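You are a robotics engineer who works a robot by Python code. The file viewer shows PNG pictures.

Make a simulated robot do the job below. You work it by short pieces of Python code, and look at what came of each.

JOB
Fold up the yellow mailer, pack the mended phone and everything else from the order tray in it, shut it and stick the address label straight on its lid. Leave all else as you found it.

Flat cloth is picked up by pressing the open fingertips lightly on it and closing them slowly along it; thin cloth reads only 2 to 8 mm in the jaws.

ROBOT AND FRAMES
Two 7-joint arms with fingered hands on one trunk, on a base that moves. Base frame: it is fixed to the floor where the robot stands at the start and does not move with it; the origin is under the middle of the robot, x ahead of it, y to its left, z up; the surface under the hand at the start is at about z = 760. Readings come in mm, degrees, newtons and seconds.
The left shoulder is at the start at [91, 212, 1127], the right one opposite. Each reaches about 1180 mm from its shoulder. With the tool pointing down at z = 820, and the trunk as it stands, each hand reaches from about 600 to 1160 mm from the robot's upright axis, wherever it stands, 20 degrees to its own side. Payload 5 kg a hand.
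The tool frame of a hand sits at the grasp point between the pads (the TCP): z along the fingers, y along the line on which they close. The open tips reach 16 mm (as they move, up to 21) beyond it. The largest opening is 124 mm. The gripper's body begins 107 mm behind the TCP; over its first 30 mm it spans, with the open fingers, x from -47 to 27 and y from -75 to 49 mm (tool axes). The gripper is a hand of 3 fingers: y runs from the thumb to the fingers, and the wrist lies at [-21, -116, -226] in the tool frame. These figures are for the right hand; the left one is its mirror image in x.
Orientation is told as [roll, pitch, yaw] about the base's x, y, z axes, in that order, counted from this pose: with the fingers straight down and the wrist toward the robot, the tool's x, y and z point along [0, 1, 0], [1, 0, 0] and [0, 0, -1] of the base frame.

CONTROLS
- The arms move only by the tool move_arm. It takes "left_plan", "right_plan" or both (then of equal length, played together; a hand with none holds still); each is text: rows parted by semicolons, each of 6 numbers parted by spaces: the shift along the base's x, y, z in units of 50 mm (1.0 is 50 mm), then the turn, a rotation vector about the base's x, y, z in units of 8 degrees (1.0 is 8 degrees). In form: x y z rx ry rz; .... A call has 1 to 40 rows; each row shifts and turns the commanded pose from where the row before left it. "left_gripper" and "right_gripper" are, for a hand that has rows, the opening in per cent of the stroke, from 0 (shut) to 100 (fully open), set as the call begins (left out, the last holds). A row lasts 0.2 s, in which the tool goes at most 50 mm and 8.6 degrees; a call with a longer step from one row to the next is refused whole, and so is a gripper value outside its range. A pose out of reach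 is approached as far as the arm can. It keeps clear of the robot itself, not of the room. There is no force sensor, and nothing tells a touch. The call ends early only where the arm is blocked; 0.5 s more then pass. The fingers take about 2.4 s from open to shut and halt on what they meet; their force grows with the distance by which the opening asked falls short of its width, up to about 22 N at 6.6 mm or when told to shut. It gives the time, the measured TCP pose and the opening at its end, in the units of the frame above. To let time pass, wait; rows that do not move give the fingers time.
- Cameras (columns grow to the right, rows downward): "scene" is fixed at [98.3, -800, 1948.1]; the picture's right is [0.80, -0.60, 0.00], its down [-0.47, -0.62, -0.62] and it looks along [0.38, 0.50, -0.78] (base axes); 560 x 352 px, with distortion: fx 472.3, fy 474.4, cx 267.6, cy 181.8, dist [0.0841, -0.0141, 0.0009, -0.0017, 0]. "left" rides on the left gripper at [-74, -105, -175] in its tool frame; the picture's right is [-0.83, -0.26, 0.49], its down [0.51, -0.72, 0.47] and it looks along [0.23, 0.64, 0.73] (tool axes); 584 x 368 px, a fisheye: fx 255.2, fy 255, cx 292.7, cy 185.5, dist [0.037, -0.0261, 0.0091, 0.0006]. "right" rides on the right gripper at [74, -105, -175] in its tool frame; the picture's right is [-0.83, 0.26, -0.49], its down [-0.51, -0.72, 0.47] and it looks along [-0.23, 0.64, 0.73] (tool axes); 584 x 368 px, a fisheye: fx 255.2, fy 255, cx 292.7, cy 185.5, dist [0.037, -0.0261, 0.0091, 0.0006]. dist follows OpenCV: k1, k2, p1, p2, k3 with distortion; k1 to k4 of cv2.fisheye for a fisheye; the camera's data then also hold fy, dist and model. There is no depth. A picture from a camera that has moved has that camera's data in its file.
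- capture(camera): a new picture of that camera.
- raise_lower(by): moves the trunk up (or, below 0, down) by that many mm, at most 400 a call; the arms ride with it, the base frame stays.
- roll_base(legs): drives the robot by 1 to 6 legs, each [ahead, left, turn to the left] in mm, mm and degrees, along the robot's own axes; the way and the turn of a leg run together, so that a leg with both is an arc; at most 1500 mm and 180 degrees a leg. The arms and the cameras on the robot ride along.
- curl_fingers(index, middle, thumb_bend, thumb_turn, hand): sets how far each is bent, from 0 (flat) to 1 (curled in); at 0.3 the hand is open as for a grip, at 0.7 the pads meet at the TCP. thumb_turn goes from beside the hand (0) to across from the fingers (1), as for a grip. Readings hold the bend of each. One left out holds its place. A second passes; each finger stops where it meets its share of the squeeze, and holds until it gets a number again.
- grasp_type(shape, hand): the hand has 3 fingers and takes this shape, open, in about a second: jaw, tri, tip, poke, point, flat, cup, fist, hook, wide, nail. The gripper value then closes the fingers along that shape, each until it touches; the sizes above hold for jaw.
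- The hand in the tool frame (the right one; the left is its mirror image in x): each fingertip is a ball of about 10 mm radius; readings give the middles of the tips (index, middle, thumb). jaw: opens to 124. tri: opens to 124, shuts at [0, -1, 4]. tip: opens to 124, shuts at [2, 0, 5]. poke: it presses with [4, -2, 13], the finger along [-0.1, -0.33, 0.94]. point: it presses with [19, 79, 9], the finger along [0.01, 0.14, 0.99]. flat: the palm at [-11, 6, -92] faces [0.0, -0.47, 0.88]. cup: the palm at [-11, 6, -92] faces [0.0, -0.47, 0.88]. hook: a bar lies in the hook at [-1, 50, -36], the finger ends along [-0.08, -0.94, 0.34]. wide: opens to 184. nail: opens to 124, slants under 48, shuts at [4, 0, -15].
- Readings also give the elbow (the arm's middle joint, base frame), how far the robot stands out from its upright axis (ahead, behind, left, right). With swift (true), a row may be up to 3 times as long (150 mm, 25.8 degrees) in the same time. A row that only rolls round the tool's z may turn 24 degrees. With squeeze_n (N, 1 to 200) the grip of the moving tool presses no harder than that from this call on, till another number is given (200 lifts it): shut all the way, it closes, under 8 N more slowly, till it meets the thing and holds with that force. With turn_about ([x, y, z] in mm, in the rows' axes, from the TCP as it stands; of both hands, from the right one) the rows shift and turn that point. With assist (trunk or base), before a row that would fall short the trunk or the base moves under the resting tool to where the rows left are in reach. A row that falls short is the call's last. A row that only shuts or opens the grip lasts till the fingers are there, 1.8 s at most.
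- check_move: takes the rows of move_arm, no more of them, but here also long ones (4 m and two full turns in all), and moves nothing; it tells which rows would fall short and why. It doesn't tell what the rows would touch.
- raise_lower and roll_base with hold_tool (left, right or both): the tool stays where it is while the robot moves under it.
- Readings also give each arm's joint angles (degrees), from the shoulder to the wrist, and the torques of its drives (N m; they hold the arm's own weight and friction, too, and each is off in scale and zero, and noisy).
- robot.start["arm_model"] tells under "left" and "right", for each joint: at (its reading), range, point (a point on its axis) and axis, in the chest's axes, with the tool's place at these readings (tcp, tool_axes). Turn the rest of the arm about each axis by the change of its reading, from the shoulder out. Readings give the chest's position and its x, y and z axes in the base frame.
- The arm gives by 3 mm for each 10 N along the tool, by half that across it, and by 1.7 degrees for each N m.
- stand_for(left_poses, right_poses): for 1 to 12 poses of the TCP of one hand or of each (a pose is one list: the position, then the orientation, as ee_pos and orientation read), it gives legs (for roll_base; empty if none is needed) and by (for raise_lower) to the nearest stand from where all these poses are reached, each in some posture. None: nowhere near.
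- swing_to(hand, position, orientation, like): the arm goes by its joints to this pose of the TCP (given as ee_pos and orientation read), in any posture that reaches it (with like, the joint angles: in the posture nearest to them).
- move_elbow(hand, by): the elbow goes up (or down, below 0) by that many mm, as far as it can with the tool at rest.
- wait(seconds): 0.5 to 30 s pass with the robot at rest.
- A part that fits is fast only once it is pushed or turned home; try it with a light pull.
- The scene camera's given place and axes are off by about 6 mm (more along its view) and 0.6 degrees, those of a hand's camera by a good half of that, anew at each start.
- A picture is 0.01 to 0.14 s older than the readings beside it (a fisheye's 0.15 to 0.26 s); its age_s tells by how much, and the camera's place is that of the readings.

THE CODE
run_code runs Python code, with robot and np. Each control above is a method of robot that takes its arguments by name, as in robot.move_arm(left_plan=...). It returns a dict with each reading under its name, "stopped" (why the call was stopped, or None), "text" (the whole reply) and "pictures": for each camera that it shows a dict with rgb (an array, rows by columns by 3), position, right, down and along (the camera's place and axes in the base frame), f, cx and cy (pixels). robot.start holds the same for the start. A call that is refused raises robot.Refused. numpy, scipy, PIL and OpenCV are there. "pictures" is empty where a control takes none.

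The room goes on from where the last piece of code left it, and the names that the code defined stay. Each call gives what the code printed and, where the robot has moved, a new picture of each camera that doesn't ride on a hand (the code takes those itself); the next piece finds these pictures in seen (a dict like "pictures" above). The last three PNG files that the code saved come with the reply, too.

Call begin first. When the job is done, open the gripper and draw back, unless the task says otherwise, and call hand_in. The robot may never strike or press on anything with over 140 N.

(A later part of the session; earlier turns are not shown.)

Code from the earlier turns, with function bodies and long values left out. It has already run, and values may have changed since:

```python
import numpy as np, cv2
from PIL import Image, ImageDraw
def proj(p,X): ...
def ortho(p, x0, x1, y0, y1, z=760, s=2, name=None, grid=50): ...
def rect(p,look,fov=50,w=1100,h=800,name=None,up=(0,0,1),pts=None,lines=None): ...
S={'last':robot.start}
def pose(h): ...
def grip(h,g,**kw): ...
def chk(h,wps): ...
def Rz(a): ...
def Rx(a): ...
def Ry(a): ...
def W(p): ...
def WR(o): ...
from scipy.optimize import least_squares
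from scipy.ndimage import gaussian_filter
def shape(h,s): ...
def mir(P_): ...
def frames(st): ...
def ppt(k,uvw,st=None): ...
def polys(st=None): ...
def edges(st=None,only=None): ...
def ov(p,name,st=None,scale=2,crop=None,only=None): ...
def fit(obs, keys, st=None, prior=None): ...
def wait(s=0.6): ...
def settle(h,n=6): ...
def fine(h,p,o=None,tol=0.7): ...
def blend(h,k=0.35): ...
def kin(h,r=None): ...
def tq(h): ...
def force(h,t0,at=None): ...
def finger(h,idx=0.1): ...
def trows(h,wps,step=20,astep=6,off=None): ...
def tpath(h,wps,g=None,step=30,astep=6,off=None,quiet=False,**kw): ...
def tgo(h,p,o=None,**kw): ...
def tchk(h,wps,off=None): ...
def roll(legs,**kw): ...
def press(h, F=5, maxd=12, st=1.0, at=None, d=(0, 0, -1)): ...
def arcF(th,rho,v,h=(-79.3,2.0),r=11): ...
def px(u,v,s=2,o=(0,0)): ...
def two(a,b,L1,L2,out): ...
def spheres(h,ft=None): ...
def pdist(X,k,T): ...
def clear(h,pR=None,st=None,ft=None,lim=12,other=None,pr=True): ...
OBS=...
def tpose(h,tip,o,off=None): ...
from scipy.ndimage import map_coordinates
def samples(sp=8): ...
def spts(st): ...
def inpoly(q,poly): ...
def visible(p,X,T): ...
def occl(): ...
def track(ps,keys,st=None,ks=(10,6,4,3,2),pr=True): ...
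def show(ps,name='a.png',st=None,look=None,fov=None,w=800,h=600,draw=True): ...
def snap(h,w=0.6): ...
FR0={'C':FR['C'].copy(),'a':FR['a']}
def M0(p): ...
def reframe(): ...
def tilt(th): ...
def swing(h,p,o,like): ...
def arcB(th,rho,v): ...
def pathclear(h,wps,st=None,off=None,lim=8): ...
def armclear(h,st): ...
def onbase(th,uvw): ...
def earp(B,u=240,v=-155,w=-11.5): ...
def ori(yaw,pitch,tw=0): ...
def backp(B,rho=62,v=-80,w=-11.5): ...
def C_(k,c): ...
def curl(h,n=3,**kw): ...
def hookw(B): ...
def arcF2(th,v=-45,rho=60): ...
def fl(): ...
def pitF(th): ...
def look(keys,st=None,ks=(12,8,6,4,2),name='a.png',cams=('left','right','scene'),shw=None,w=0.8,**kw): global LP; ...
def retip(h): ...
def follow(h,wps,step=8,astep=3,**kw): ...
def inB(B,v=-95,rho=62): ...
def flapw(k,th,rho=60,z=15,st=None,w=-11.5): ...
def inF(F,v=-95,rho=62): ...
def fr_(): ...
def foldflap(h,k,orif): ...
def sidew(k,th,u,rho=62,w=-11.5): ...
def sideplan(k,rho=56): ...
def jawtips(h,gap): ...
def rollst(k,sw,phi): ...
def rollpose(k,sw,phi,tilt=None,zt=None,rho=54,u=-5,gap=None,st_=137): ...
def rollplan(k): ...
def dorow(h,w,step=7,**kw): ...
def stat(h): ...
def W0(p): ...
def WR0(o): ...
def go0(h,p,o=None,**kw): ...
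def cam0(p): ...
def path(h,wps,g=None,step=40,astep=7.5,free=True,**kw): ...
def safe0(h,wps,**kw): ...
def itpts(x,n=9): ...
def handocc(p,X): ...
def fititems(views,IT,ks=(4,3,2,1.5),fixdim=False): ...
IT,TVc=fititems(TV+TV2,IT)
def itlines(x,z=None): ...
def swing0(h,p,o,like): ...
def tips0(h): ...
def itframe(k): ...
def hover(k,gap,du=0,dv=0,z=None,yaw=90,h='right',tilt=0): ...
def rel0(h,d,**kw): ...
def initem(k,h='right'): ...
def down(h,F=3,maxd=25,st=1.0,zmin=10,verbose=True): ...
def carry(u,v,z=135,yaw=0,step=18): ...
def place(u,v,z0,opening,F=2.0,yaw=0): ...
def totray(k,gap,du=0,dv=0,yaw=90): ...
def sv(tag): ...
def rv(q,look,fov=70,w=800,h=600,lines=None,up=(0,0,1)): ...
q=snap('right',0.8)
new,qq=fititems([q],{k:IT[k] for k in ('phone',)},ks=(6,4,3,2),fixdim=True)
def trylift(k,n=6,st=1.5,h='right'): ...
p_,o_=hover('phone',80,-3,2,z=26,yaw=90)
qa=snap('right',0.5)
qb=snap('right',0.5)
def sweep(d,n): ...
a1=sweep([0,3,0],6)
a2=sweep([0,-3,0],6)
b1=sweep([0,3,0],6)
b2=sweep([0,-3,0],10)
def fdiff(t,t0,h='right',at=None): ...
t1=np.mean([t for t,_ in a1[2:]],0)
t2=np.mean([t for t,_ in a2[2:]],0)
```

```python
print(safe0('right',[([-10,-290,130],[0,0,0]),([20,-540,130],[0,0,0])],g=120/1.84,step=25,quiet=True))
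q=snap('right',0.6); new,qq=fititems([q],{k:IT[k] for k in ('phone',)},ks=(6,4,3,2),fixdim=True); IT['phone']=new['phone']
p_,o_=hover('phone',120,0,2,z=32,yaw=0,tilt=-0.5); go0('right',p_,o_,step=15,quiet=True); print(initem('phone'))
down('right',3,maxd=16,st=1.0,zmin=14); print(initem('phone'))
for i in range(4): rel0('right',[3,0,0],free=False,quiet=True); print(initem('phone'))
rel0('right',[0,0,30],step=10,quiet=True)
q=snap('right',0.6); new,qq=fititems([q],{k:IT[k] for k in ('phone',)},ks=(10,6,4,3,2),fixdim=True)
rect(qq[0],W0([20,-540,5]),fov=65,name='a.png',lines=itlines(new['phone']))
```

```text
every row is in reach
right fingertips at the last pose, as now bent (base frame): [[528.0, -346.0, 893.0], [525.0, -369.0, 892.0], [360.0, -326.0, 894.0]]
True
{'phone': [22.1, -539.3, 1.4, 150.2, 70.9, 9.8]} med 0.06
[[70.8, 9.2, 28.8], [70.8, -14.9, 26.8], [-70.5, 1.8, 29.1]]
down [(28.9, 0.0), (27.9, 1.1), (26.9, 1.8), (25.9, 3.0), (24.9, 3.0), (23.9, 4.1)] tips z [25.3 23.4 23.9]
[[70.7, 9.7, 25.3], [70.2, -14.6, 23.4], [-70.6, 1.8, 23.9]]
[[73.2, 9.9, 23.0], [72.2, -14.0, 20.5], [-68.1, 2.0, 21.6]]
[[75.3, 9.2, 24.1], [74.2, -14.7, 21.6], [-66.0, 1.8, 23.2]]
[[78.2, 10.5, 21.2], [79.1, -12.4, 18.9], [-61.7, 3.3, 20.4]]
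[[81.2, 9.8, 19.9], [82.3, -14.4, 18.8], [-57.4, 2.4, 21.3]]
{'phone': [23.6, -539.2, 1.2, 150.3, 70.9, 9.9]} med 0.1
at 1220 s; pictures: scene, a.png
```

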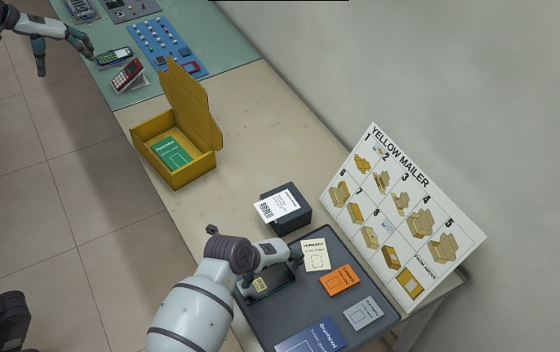

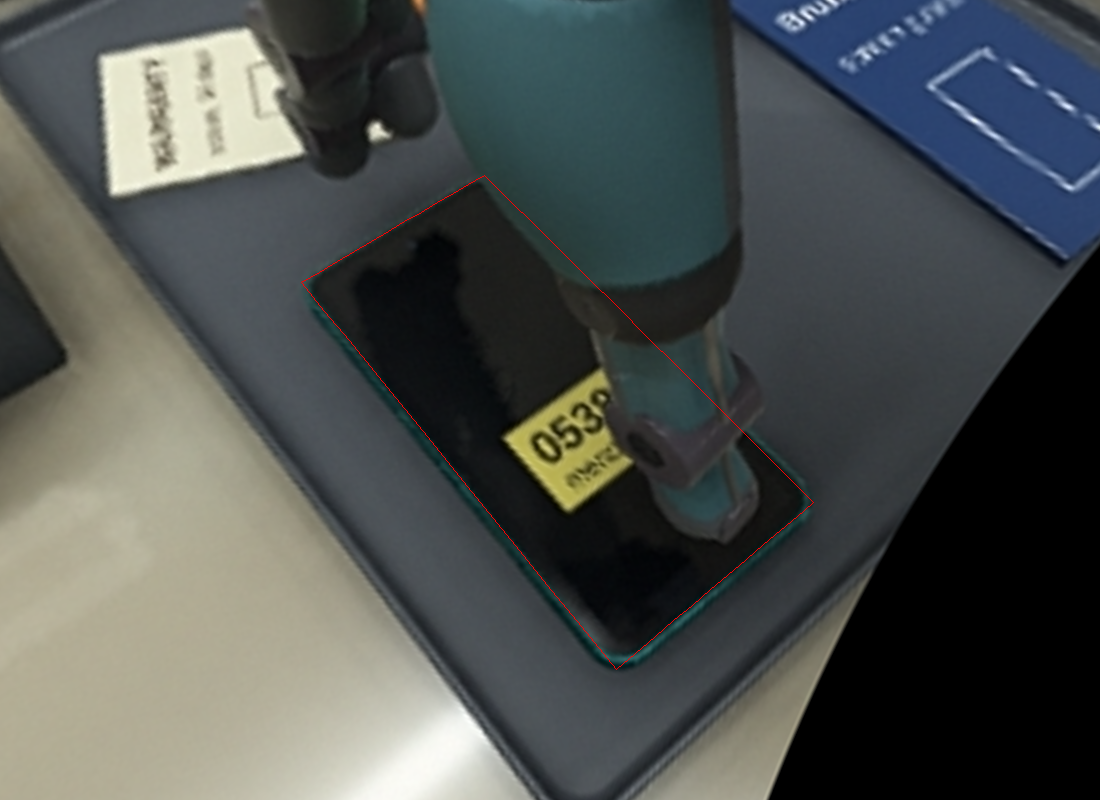

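```python
IT['phone']=[23.6,-540,1.4,150.2,73.5,9.8]
rel0('right',[0,0,40],step=15,quiet=True); shape('right','jaw'); settle('right')
p_,o_=hover('phone',80,0,0,z=45,yaw=90)
print(safe0('right',[([20,-540,90],[0,0,45]),(p_,o_)],g=80/1.24,step=20,astep=6,quiet=True))
q=snap('right',0.8); new,qq=fititems([q],{k:IT[k] for k in ('phone',)},ks=(5,3,2),fixdim=True); IT['phone'][:3]=new['phone'][:3]
p_,o_=hover('phone',80,-1,0,z=26,yaw=90); go0('right',p_,o_,step=8,quiet=True); print(initem('phone'))
down('right',4,maxd=12,st=1.0,zmin=12); print(initem('phone'))
grip('right',0,quiet=True,squeeze_n=4); wait(2); print(S['last']['right_finger_gap'],initem('phone'),force('right',S['t0right'],pose('right')[0]))
qa=snap('right',0.5)
for i in range(7):
    rel0('right',[0,0,1.2],free=False,quiet=True); print(S['last']['right_finger_gap'],initem('phone'),force('right',S['t0right'],pose('right')[0]))
    if S['last']['right_finger_gap']<62: break
qb=snap('right',0.5)
Image.fromarray(np.hstack([rv(q,W0([20,-540,5]),lines=itlines(IT['phone'])) for q in (qa,qb)])).save('a.png')
```

```text
jaw [0.31, 0.3, 0.34, 0.97] [[8.4, 70.8, 3.9], [-16.0, 71.9, 5.1], [0.4, -73.1, 1.5]] 114.6
right [0.3, 0.3, 0.34, 0.97] [[8.6, 70.7, 4.2], [-16.0, 71.9, 5.1], [0.4, -73.1, 1.5]] 115.2
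every row is in reach
right fingertips at the last pose, as now bent (base frame): [[449.0, -269.0, 800.0], [473.0, -271.0, 800.0], [437.0, -413.0, 802.0]]
True
{'phone': [24.8, -537.7, 1.2, 150.2, 73.6, 9.8]} med 0.08
[[-9.0, 50.0, 21.8], [15.2, 50.2, 21.9], [0.7, -50.6, 23.0]]
down [(23.4, -0.6), (22.4, -0.1), (21.4, -0.0), (20.4, 0.3), (19.4, 1.6), (18.4, 3.9), (17.4, 5.7)] tips z [14.9 15.7 16. ]
[[-9.1, 49.8, 14.9], [14.6, 49.3, 15.7], [0.4, -50.9, 16.0]]
68.6 [[-9.3, 42.7, 15.5], [13.7, 43.3, 15.6], [0.2, -46.6, 16.3]] [1.6 0.4 5.2]
68.5 [[-9.3, 42.8, 15.5], [13.7, 43.4, 15.6], [0.1, -46.5, 16.4]] [2.  0.5 3.1]
68.3 [[-10.6, 42.1, 15.9], [12.4, 42.7, 16.0], [-1.2, -47.2, 16.8]] [1.5 0.8 2.3]
68.2 [[-10.8, 42.1, 16.0], [12.2, 42.7, 16.1], [-1.4, -47.2, 16.9]] [1.9 1.  0.3]
65.2 [[-8.7, 42.5, 17.5], [14.0, 42.4, 17.5], [-0.4, -43.1, 17.9]] [1.2 0.1 0.7]
61.6 [[-9.4, 39.7, 19.2], [13.9, 39.6, 20.2], [-0.4, -41.8, 19.8]] [0.7 0.3 2. ]
at 1239 s; pictures: scene, a.png
```

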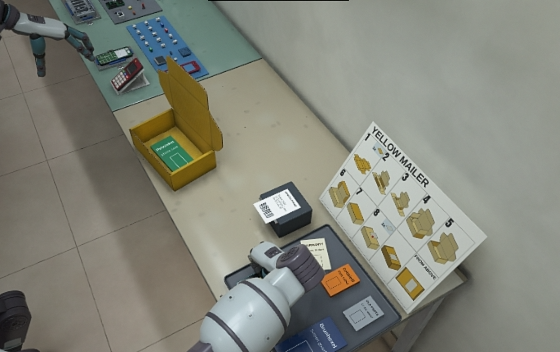

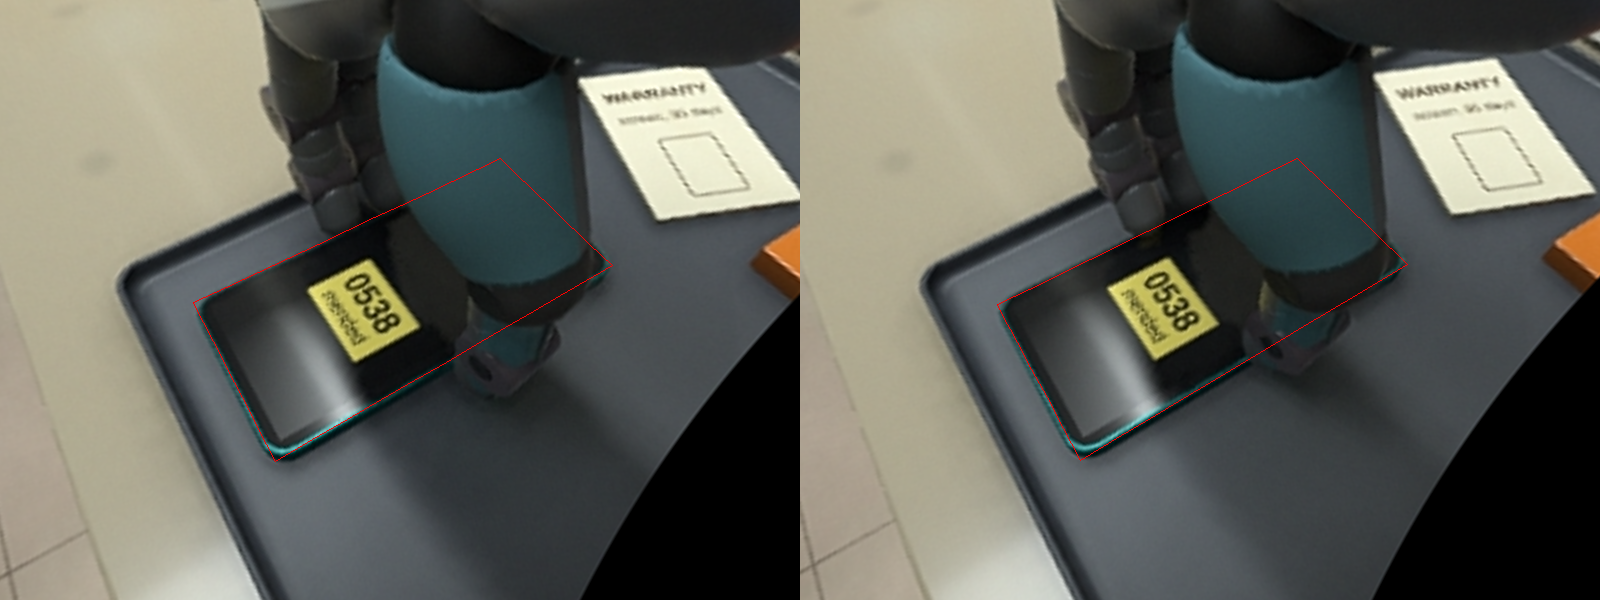

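```python
grip('right',80/1.24,quiet=True,squeeze_n=10); wait(0.6); rel0('right',[0,0,40],step=10,quiet=True)
# low view along the front rim
print(M0(snap('right')['position']))
q=snap('right')
A=rv(q,W0([-60,-480,5]),fov=22,w=800,h=600); B=rv(q,W0([-55,-570,5]),fov=22,w=800,h=600)
Image.fromarray(np.hstack([A,B])).save('a.png')
ortho(cam0(q),-100,40,-620,-440,z=3.4,s=5,name='b.png',grid=20)
```

```text
[ -46.74063982 -646.20114101  237.76710205]
at 1243 s; pictures: scene, a.png, b.png
```

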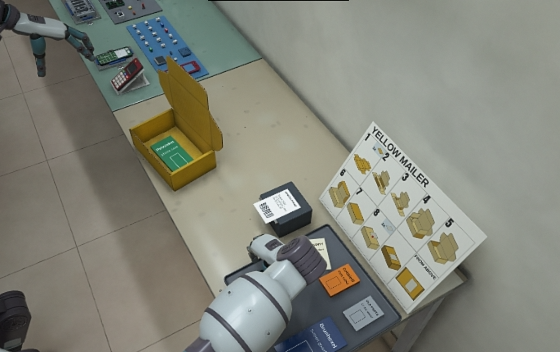

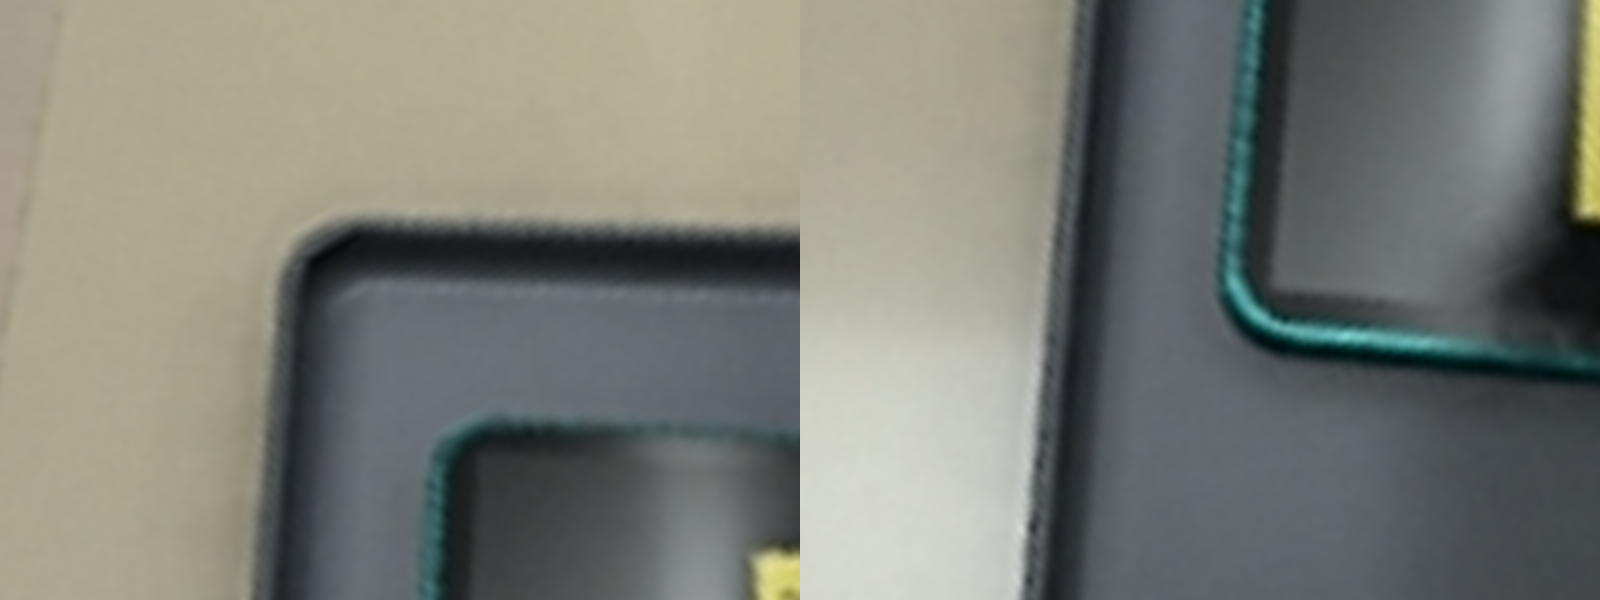

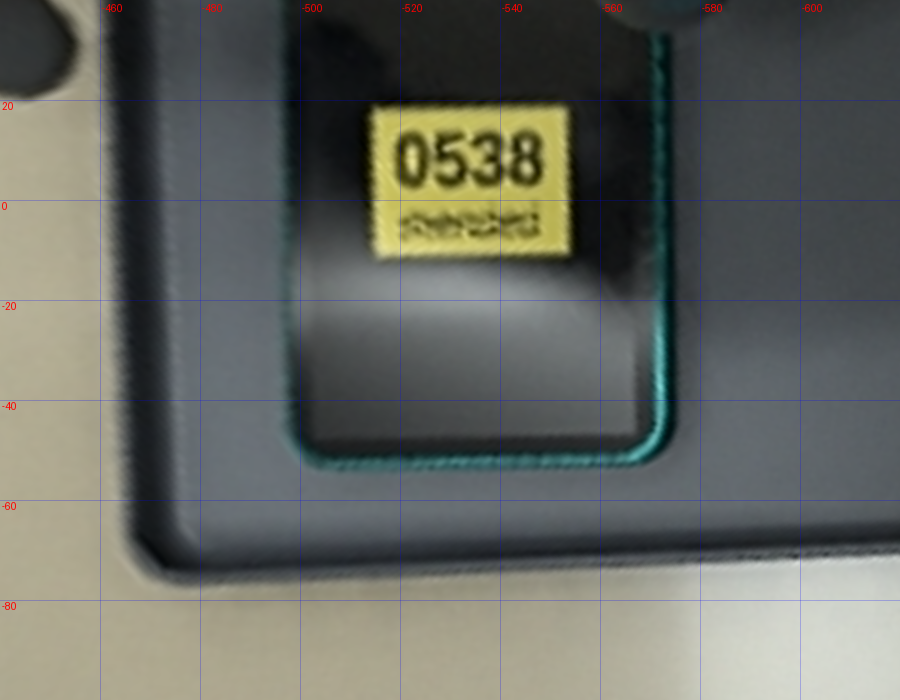

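```python
rel0('right',[0,0,25],step=15,quiet=True); shape('right','nail'); settle('right')
p_,o_=hover('guard',66,0,0,z=45,yaw=90)
print(safe0('right',[([35,-700,85],[0,0,90]),(p_,o_)],g=67/1.24,step=25,astep=6,quiet=True))
q=snap('right',0.8); new,qq=fititems([q],{k:IT[k] for k in ('guard',)},ks=(5,3,2),fixdim=True); IT['guard'][:3]=new['guard'][:3]
print(S['last']['right_finger_gap'],initem('guard'),S['last']['right_fingertips'])
rect(qq[0],W0([40,-740,5]),fov=70,name='a.png',lines=itlines(new['guard']))
```

```text
nail [0.31, 0.9, 0.33, 0.97] [[-0.6, 68.2, 4.7], [-12.5, -4.0, -51.4], [0.4, -72.1, 1.8]] 117.2
right [0.31, 0.93, 0.3, 0.97] [[1.4, 70.8, 4.2], [-13.3, -3.9, -56.5], [0.4, -72.1, 1.8]] 122.1
every row is in reach
right fingertips at the last pose, as now bent (base frame): [[441.0, -473.0, 800.0], [444.0, -548.0, 861.0], [421.0, -613.0, 802.0]]
True
{'guard': [42.6, -737.0, 0.3, 165.1, 82.7, 6.5]} med 0.1
66.5 [[-0.2, 37.5, 43.9], [13.2, -9.2, 102.7], [1.8, -50.0, 44.7]] [[0.4, 43.2, 1.0], [-12.9, -3.8, -57.6], [-1.2, -44.3, 0.6]]
at 1249 s; pictures: scene, a.png
```

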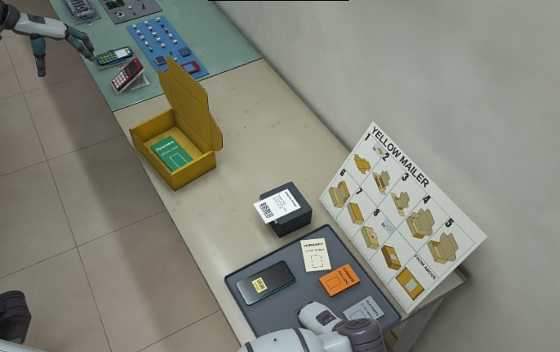

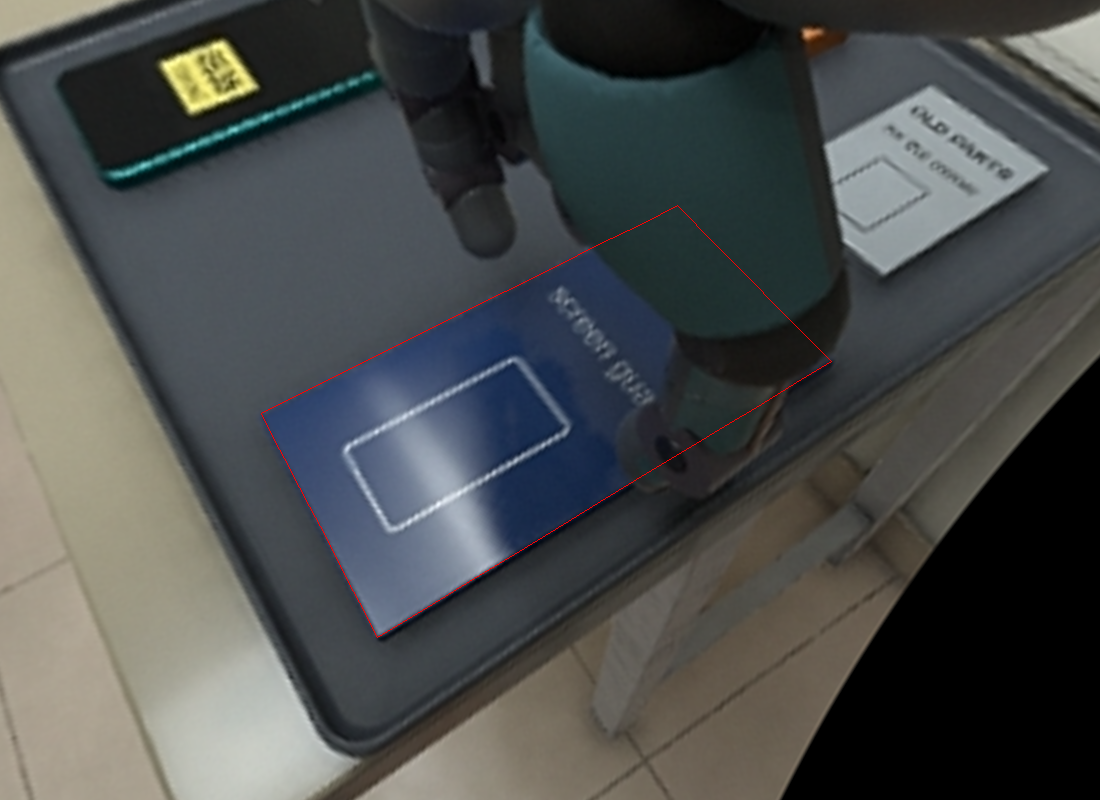

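```python
p_,o_=hover('guard',66,0,-0.5,z=23,yaw=90); go0('right',p_,o_,step=8,quiet=True); print(initem('guard'))
down('right',6,maxd=16,st=1.0,zmin=9); print(initem('guard'),S['last']['right_fingertips'])
q0=snap('right',0.5)
grip('right',0,quiet=True,squeeze_n=4); wait(1.5); print(S['last']['right_finger_gap'],initem('guard'),S['last']['right_fingertips'],force('right',S['t0right'],pose('right')[0]))
qa=snap('right',0.5)
for i in range(8):
    rel0('right',[0,0,1.5],free=False,quiet=True); t=initem('guard'); print(S['last']['right_finger_gap'],t[0],t[2],force('right',S['t0right'],pose('right')[0]))
    if S['last']['right_finger_gap']<50: break
qb=snap('right',0.5)
Image.fromarray(np.hstack([rv(q,W0([30,-737,5]),fov=55,lines=itlines(IT['guard'])) for q in (qa,qb)])).save('a.png')
```

```text
[[-0.7, 42.7, 22.8], [12.4, -3.9, 81.7], [0.6, -44.8, 23.8]]
down [(19.4, -0.3), (18.4, 0.6), (17.4, 1.3), (16.4, 2.0), (15.4, 2.5), (14.4, 4.6), (13.4, 7.2)] tips z [16.6 74.8 18.9]
[[-0.8, 42.1, 16.6], [11.8, -4.8, 74.8], [0.5, -40.5, 18.9]] [[0.0, 42.9, 0.7], [-12.9, -3.8, -57.6], [-1.7, -39.6, -1.8]]
65.8 [[-0.5, 44.2, 16.5], [13.3, -2.8, 82.6], [1.2, -36.6, 19.4]] [[1.1, 42.3, 0.3], [-13.1, -4.7, -65.8], [-0.8, -38.5, -2.6]] [1.2 0.3 6.3]
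65.4 [-0.0, 43.3, 15.7] [2.7, -39.0, 19.2] [0.3 1.2 3.2]
65.4 [-0.3, 43.2, 15.9] [2.4, -39.0, 19.4] [1.5 0.9 0.8]
65.4 [-2.1, 40.1, 16.9] [0.8, -42.1, 20.8] [0.5 0.6 0.4]
65.5 [-1.0, 41.1, 18.4] [1.8, -41.1, 22.5] [ 0.7 -0.2 -0.3]
65.5 [-0.2, 40.5, 20.8] [2.6, -41.7, 24.9] [ 0.6  0.  -0.8]
65.5 [-1.7, 41.9, 22.2] [1.0, -40.3, 26.3] [ 0.7 -0.1 -1.3]
65.5 [-0.2, 41.1, 23.4] [2.5, -41.1, 27.3] [ 0.7 -0.1 -1.2]
65.5 [-2.1, 40.4, 23.6] [0.6, -41.8, 27.5] [ 0.9  0.  -1.3]
at 1264 s; pictures: scene, a.png
```

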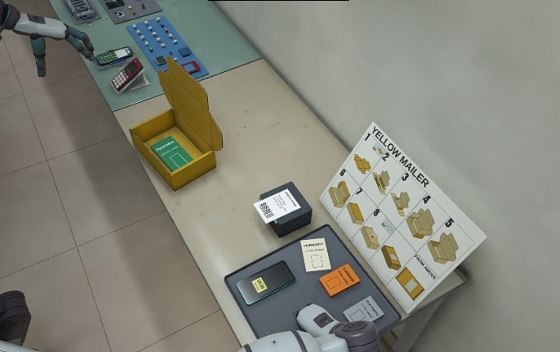

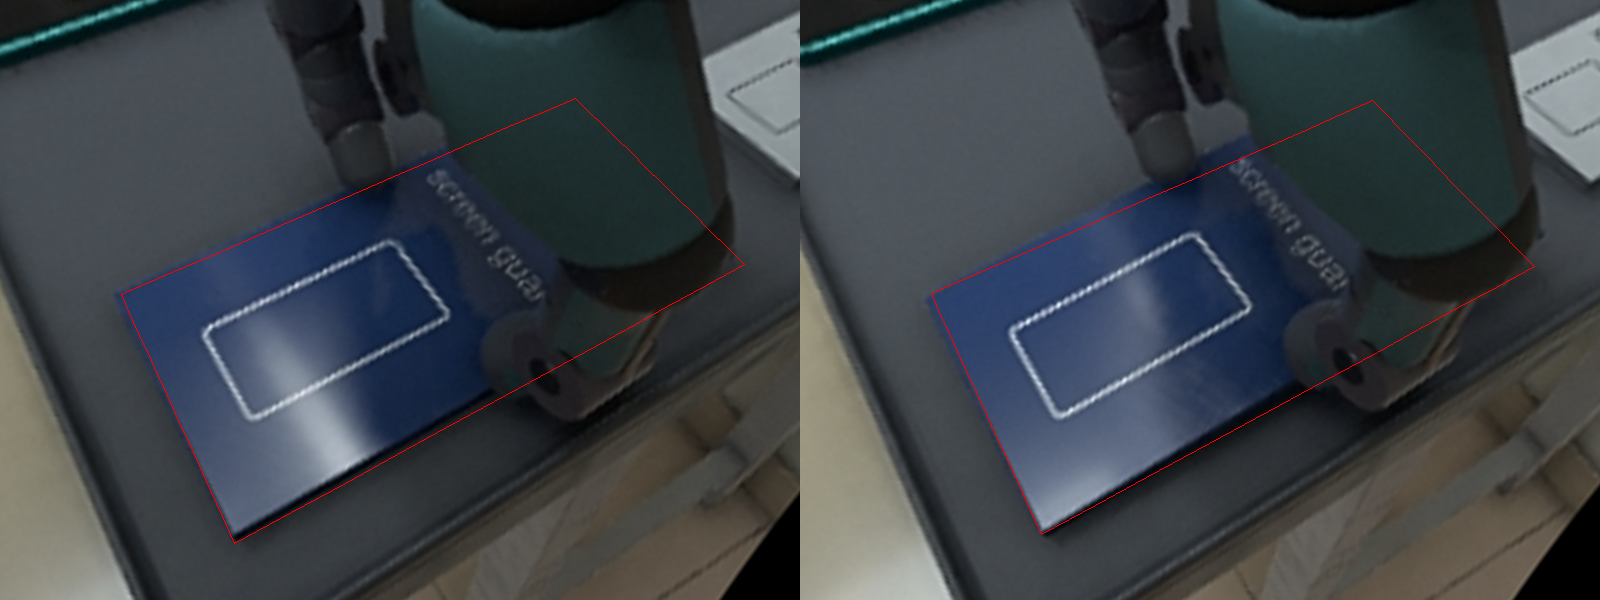

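```python
def fit3(q,k,x0,ks=(8,5,3,2),h='right'):
    # 6-DOF fit of the item's top face outline (table frame): x=[u,v,z,roll,pitch,yaw]
    L,Wd=IT[k][3:5]; s=np.linspace(-.42,.42,14)
    P=np.vstack([np.c_[s*L,np.full(14,a*Wd/2),np.zeros(14)] for a in (1,-1)]+[np.c_[np.full(14,a*L/2),s*Wd,np.zeros(14)] for a in (1,-1)])
    D=np.vstack([np.tile([1.,0,0],(28,1)),np.tile([0,1.,0],(28,1))])
    T=lambda x,P:W0(P@(Rz(x[5])@Ry(x[4])@Rx(x[3])).T+x[:3])
    G=[gaussian_filter(np.log(q['rgb'][...,c].astype(np.float32)+15),0.6) for c in range(3)]; x=np.array(x0,float); xi=x.copy()
    for kk in ks:
        V=np.where(handocc(q,T(x,P)))[0]; uv=proj(q,T(x,P[V])); t=proj(q,T(x,P[V]+D[V]))-uv; t/=np.linalg.norm(t,axis=1)[:,None]; nn=t[:,::-1]*[1,-1]
        s_=np.arange(-kk,kk+.01,.2); Q=uv[:,None]+s_[None,:,None]*nn[:,None]; sc=0
        for c in G:
            f=lambda e,a:map_coordinates(c,np.moveaxis((Q+e*nn[:,None]+a*t[:,None])[...,::-1],-1,0),order=1,mode='nearest')
            sc=sc+(sum(f(.6,a)-f(-.6,a) for a in (-1.5,0,1.5))/3)**2
        sc=np.sqrt(sc); jj=(sc*np.exp(-.5*(s_/kk/1.5)**2)).argmax(1); w=np.clip(sc[np.arange(len(V)),jj]/0.25,0,1); m=uv+s_[jj][:,None]*nn
        x=least_squares(lambda x:np.r_[((proj(q,T(x,P[V]))-m)*nn).sum(1)*w,(x-xi)*0.08],x,loss='cauchy',f_scale=max(.5,kk/4)).x
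    c=T(x,np.array([(L/2,Wd/2,0),(L/2,-Wd/2,0),(-L/2,-Wd/2,0),(-L/2,Wd/2,0)]))
    return x.round(1),[(c[i-1],c[i]) for i in range(4)]
xa,_=fit3(qa,'guard',[42,-737,7,0,0,0.3]); xb,_=fit3(qb,'guard',[42,-737,13,0,-4,0.3]); print(xa,xb)
for i in range(6):
    rel0('right',[0,0,2],free=False,quiet=True); t=initem('guard'); print(S['last']['right_finger_gap'],t[0],t[2])
    if S['last']['right_finger_gap']<50: break
qc=snap('right',0.5); xc,ln=fit3(qc,'guard',xb+[0,0,12,0,-4,0]); print(xc)
rect(qc,W0([30,-737,20]),fov=65,name='a.png',lines=ln)
```

```text
[  42.1 -733.8    7.4   -1.8    1.4    2.2] [  42.1 -737.5   19.1   -4.4   -2.9    2.6]
65.5 [-1.8, 41.1, 26.7] [0.9, -41.1, 30.8]
65.5 [-3.2, 40.3, 28.4] [0.4, -41.4, 32.3]
65.5 [-1.0, 40.9, 29.7] [2.4, -39.4, 34.4]
65.5 [-3.0, 42.5, 32.2] [0.4, -37.8, 37.1]
65.5 [-1.2, 41.6, 33.8] [2.2, -38.7, 38.7]
65.4 [-1.5, 39.9, 36.2] [1.9, -40.4, 41.1]
[  44.3 -736.8   30.3   -5.3   -9.5    3.6]
at 1268 s; pictures: scene, a.png
```

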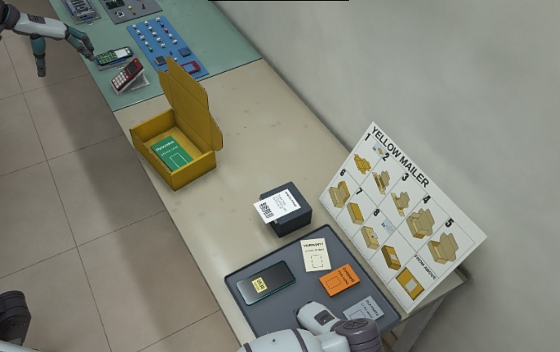

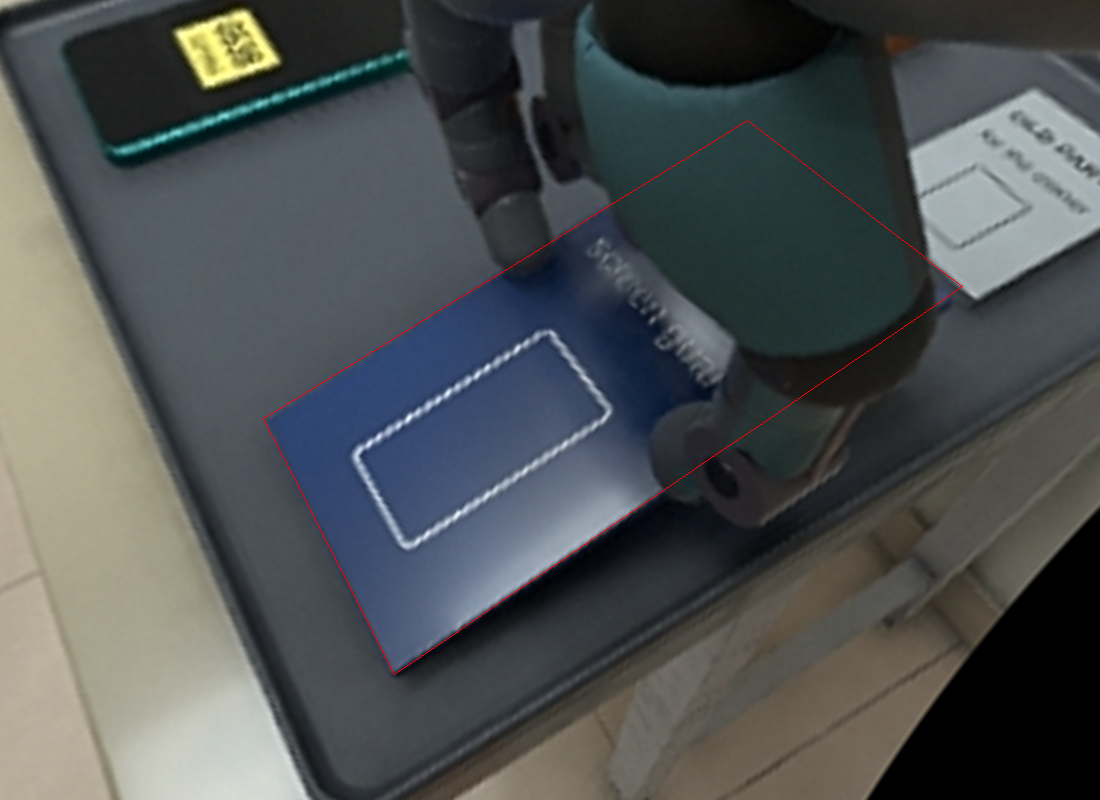

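```python
def intool(x,h='right'):
    t,R=pose(h); Rm=Rz(FR0['a'])@Rz(x[5])@Ry(x[4])@Rx(x[3]); return ((W0(x[:3])-t)@R).round(1),(R.T@Rm)[:,2].round(2)
print(intool(xc))
rel0('right',[0,20,14],step=4,free=False,quiet=True); wait(3)
qd=snap('right',0.5); xd,ln=fit3(qd,'guard',xc+[0,20,14,0,0,0]); print(xd,intool(xd),S['last']['right_finger_gap'],S['last']['right_fingertips'])
rect(qd,W0([30,-717,34]),fov=65,name='a.png',lines=ln)
```

```text
(array([-1.6,  1.5,  7.3]), array([ 0.17,  0.08, -0.98]))
[  47.  -708.5   40.9   -3.1   -0.8    3.7] (array([-5.8,  9. , 10.9]), array([ 0.02,  0.05, -1.  ])) 0.0 [[7.4, 5.6, -15.2], [-13.2, -3.8, -66.8], [2.9, -9.4, -16.8]]
at 1273 s; pictures: scene, a.png
```

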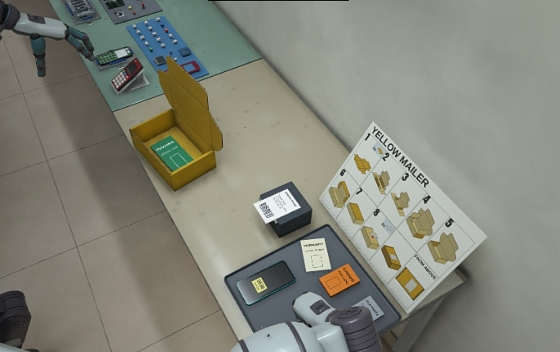

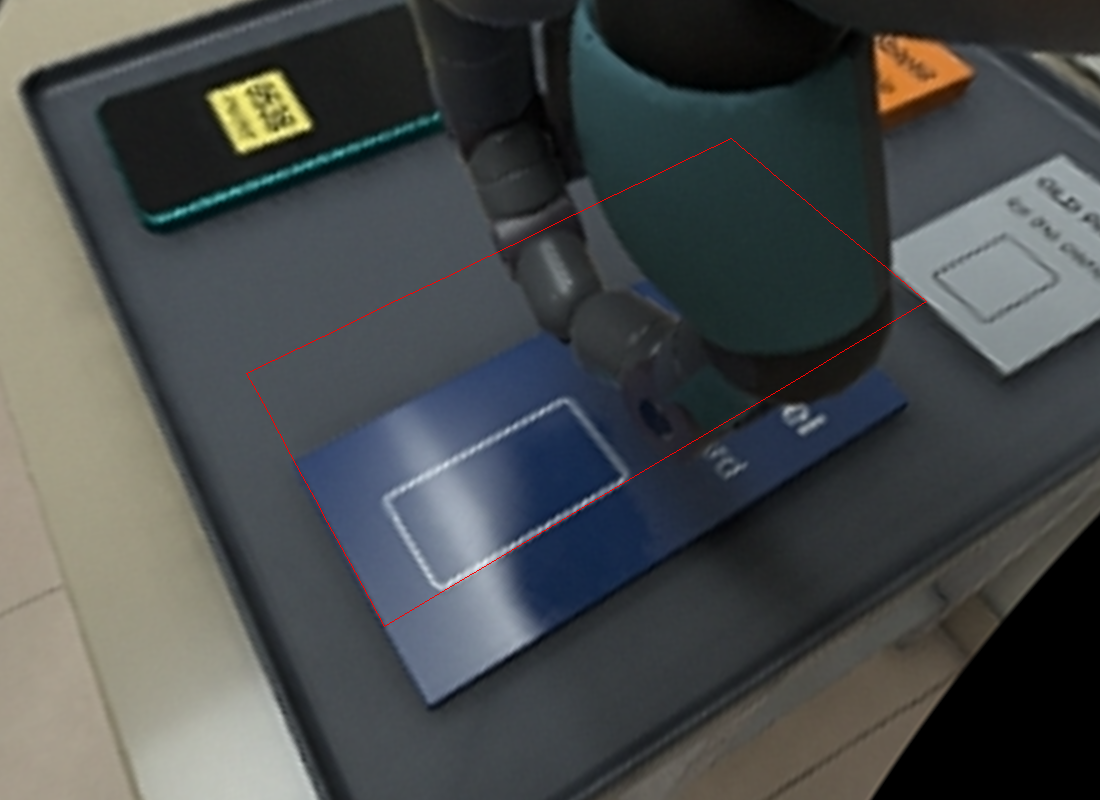

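```python
grip('right',69/1.24,quiet=True,squeeze_n=22); wait(1.0)
q=snap('right',0.5); IT['guard']=[46,-730,1,165,83,7.2]
new,qq=fititems([q],{k:IT[k] for k in ('guard','phone')},ks=(14,10,6,4,3,2),fixdim=True); IT['guard'][:3]=new['guard'][:3]
rect(qq[0],W0([40,-700,5]),fov=75,name='a.png',lines=itlines(new['guard'])+itlines(new['phone']))
```

```text
{'guard': [27.6, -733.0, 5.5, 165.0, 77.4, 7.2], 'phone': [-3.1, -546.6, -0.0, 150.2, 73.6, 9.8]} med 0.15
at 1276 s; pictures: scene, a.png
```

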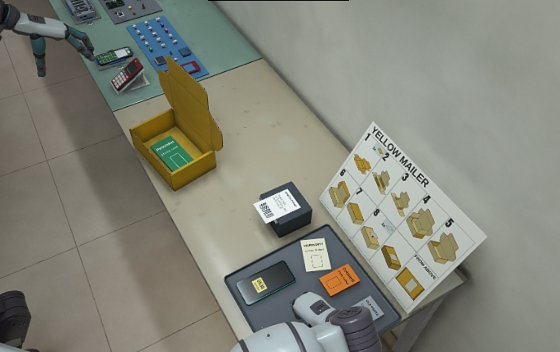

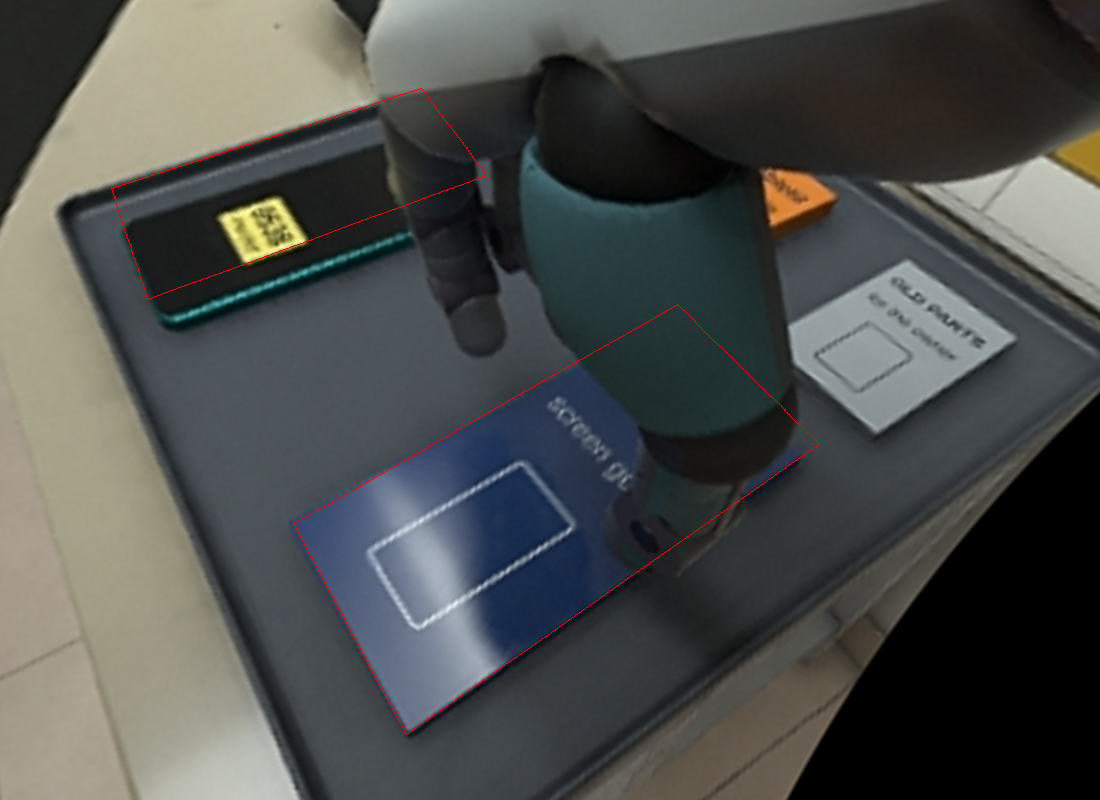

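```python
def fitp(q,k,x0=None,ks=(8,5,3,2),z=None):
    L,Wd=IT[k][3:5]; z=IT[k][5] if z is None else z; s=np.linspace(-.42,.42,16); n=16
    P=np.vstack([np.c_[s*L,np.full(n,a*Wd/2),np.zeros(n)] for a in (1,-1)]+[np.c_[np.full(n,a*L/2),s*Wd,np.zeros(n)] for a in (1,-1)])
    D=np.vstack([np.tile([1.,0,0],(2*n,1)),np.tile([0,1.,0],(2*n,1))])
    T=lambda x,P:W0(P@Rz(x[2]).T+[x[0],x[1],z])
    G=[gaussian_filter(np.log(q['rgb'][...,c].astype(np.float32)+15),0.6) for c in range(3)]; x=np.array(IT[k][:3] if x0 is None else x0,float); xi=x.copy()
    for kk in ks:
        V=np.where(handocc(q,T(x,P)))[0]; uv=proj(q,T(x,P[V])); t=proj(q,T(x,P[V]+D[V]))-uv; t/=np.linalg.norm(t,axis=1)[:,None]; nn=t[:,::-1]*[1,-1]
        s_=np.arange(-kk,kk+.01,.2); Q=uv[:,None]+s_[None,:,None]*nn[:,None]; sc=0
        for c in G:
            f=lambda e,a:map_coordinates(c,np.moveaxis((Q+e*nn[:,None]+a*t[:,None])[...,::-1],-1,0),order=1,mode='nearest')
            sc=sc+(sum(f(.6,a)-f(-.6,a) for a in (-1.5,0,1.5))/3)**2
        sc=np.sqrt(sc); jj=(sc*np.exp(-.5*(s_/kk/1.5)**2)).argmax(1); w=np.clip(sc[np.arange(len(V)),jj]/0.2,0,1); m=uv+s_[jj][:,None]*nn
        x=least_squares(lambda x:np.r_[((proj(q,T(x,P[V]))-m)*nn).sum(1)*w,(x-xi)*0.02],x,loss='cauchy',f_scale=max(.6,kk/4)).x
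    return x.round(1).tolist()+[L,Wd,z]
IT['guard']=[46,-730,1,165,83,7.2]; IT['phone']=[24.8,-538.5,1.4,150.2,73.5,9.8]
g=fitp(q,'guard',ks=(10,6,4,2)); ph=fitp(q,'phone',ks=(4,3,2)); print(g,ph)
rect(q,W0([40,-700,5]),fov=75,name='a.png',lines=itlines(g)+itlines(ph))
```

```text
[47.9, -719.5, 3.9, 165, 83, 7.2] [24.0, -537.9, 0.9, 150.2, 73.5, 9.8]
at 1276 s; pictures: a.png
```

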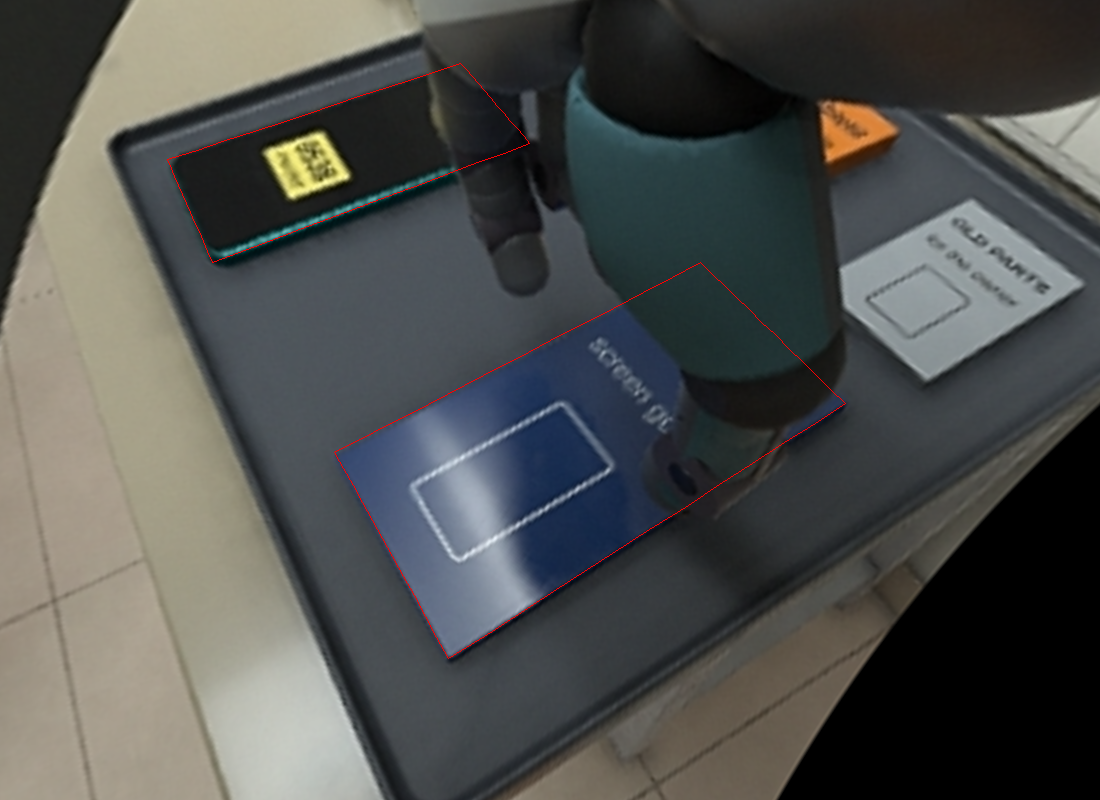

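```python
IT['guard']=g
print(OBS)
print(chk('right',[(W0([73,-719,20]),WR0([0,0,94])),(W0([73,-640,30]),WR0([0,0,94])),(W0([205,-628,30]),WR0([0,0,92]))]))
safe0('right',[([130,-660,70],[0,0,92])],step=25,quiet=True)
q=snap('right',0.6)
for k in ('cable','parts','warr'):
    if k in IT: IT[k][5]+=0.0; print(k,IT[k],fitp(q,k,ks=(5,3,2)))
print(IT.keys())
rect(q,W0([170,-640,5]),fov=80,name='a.png',lines=sum([itlines(IT[k]) for k in IT],[]))
```

```text
{'table': (-138, 450, -900, 1500, 1), 'printer': (117, 230, -433, -311, 75), 'dphone': (-120, 25, 378, 465, 85), 'wall': (440, 900, -2000, 2000, 3000), 'board': (290, 450, -830, -355, 270), 'label': (86, 205, -413, -333, 77)}
right hand would fall short: row 3 (row 3: the arm is stretched; short by 88.0 mm and 2.0 degrees; no clear posture reaches the last pose from here; it does with the base 100.0 mm ahead and 0.0 to the left and the trunk moved by -300.0; with assist the robot looks for a place from which the rows are in reach)
right fingertips at the last pose, as now bent (base frame): [[617.0, -414.0, 787.0], [623.0, -463.0, 846.0], [606.0, -502.0, 787.0]]
right hand would fall short: row 3 (row 3: the arm is stretched; short by 88.0 mm and 2.0 degrees; no clear posture reaches the last pose from here; it does with the base 100.0 mm ahead and 0.0 to the left and the trunk moved by -300.0; with assist the robot looks for a place from which the rows are in reach)
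right fingertips at the last pose, as now bent (base frame): [[617.0, -414.0, 787.0], [623.0, -463.0, 846.0], [606.0, -502.0, 787.0]]
right hand would fall short: row 1 (row 1: the arm is stretched; short by 24.0 mm and 0.0 degrees; the last pose is in reach with the trunk moved by -100.0 mm; with assist the robot looks for a place from which the rows are in reach)
right fingertips at the last pose, as now bent (base frame): [[537.0, -433.0, 827.0], [544.0, -482.0, 886.0], [527.0, -521.0, 827.0]]
cable [201.5, -628.1, 0.5, 97.0, 58.9, 13.0] [201.4, -625.0, 1.5, 97.0, 58.9, 13.0]
warr [186.9, -531.2, 68.8, 101.5, 71.5, 4.9] [186.9, -531.2, 68.8, 101.5, 71.5, 4.9]
dict_keys(['phone', 'guard', 'warr', 'cable', 'old'])
at 1277 s; pictures: scene, a.png
```

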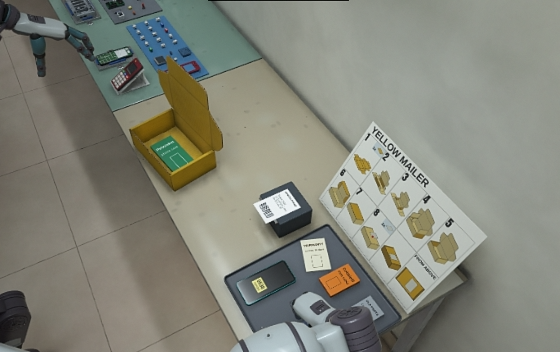

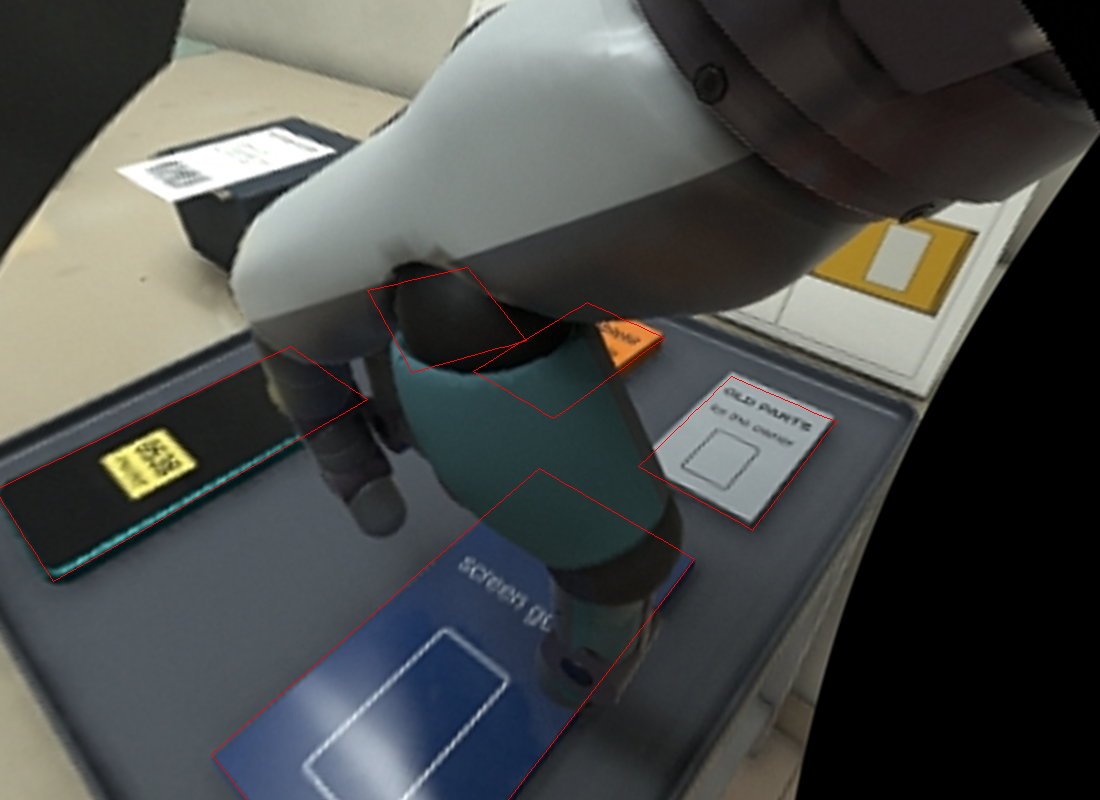

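```python
print({k:v for k,v in S['last'].items() if 'stand' in k or 'base' in k or 'chest' in k or 'trunk' in k})
print(safe0('left',[([-340,370,310],[0,-5,10])],step=25,quiet=True))
print(safe0('right',[([-60,-600,140],[0,0,70])],step=25,quiet=True))
r=roll([[160,-85,0]]); print({k:v for k,v in S['last'].items() if 'base' in k}, M0(pose('right')[0]),M0(pose('left')[0]))
for t in ([([205,-628,30],[0,0,92])],[([206,-734,20],[0,0,92])],[([187,-531,20],[0,0,69])],[([20,-540,20],[0,0,90])]):
    chk('right',[(W0(p),WR0(o)) for p,o in t])
chk('right',[(W0([-30,-380,140]),WR0([0,0,45])),(W([-40,-130,140]),WR([0,0,10])),(W([-4,0,135]),WR([0,0,0])),(W([-4,0,30]),WR([0,0,0]))])
```

```text
{'trunk travel left (down, up)': [-322.0, 242.0], 'stands out': [902.0, 290.0, 774.0, 720.0], 'chest position': [-242.5, 105.7, 1144.0], 'chest axes': [[0.8204, -0.1279, -0.5573], [0.154, 0.9881, 0.0], [0.5507, -0.0858, 0.8303]]}
every row is in reach
left fingertips at the last pose, as now bent (base frame): [[309.0, 608.0, 1071.0], [310.0, 633.0, 1071.0], [166.0, 616.0, 1061.0]]
True
every row is in reach
right fingertips at the last pose, as now bent (base frame): [[376.0, -348.0, 897.0], [364.0, -396.0, 956.0], [333.0, -426.0, 897.0]]
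True
None [-166.9, 10.5, -8.8] (array([-89.9, 307.5, 310.6]), array([-0. , -5. , -1.3])) (array([  -2. , -698.3,  140.2]), array([ 0.1, -0.3, 58.9]))
{} [ 102.25260143 -679.13666263  140.2       ] [-180.49348623  290.08912114  310.6       ]
every row is in reach
right fingertips at the last pose, as now bent (base frame): [[618.0, -415.0, 786.0], [625.0, -464.0, 846.0], [607.0, -503.0, 787.0]]
every row is in reach
right fingertips at the last pose, as now bent (base frame): [[602.0, -519.0, 776.0], [608.0, -569.0, 836.0], [591.0, -608.0, 777.0]]
every row is in reach
right fingertips at the last pose, as now bent (base frame): [[633.0, -322.0, 776.0], [620.0, -370.0, 836.0], [589.0, -399.0, 777.0]]
every row is in reach
right fingertips at the last pose, as now bent (base frame): [[452.0, -297.0, 776.0], [457.0, -347.0, 836.0], [438.0, -385.0, 777.0]]
every row is in reach
right fingertips at the last pose, as now bent (base frame): [[523.0, 208.0, 786.0], [475.0, 193.0, 846.0], [434.0, 204.0, 787.0]]
at 1284 s; pictures: scene
```

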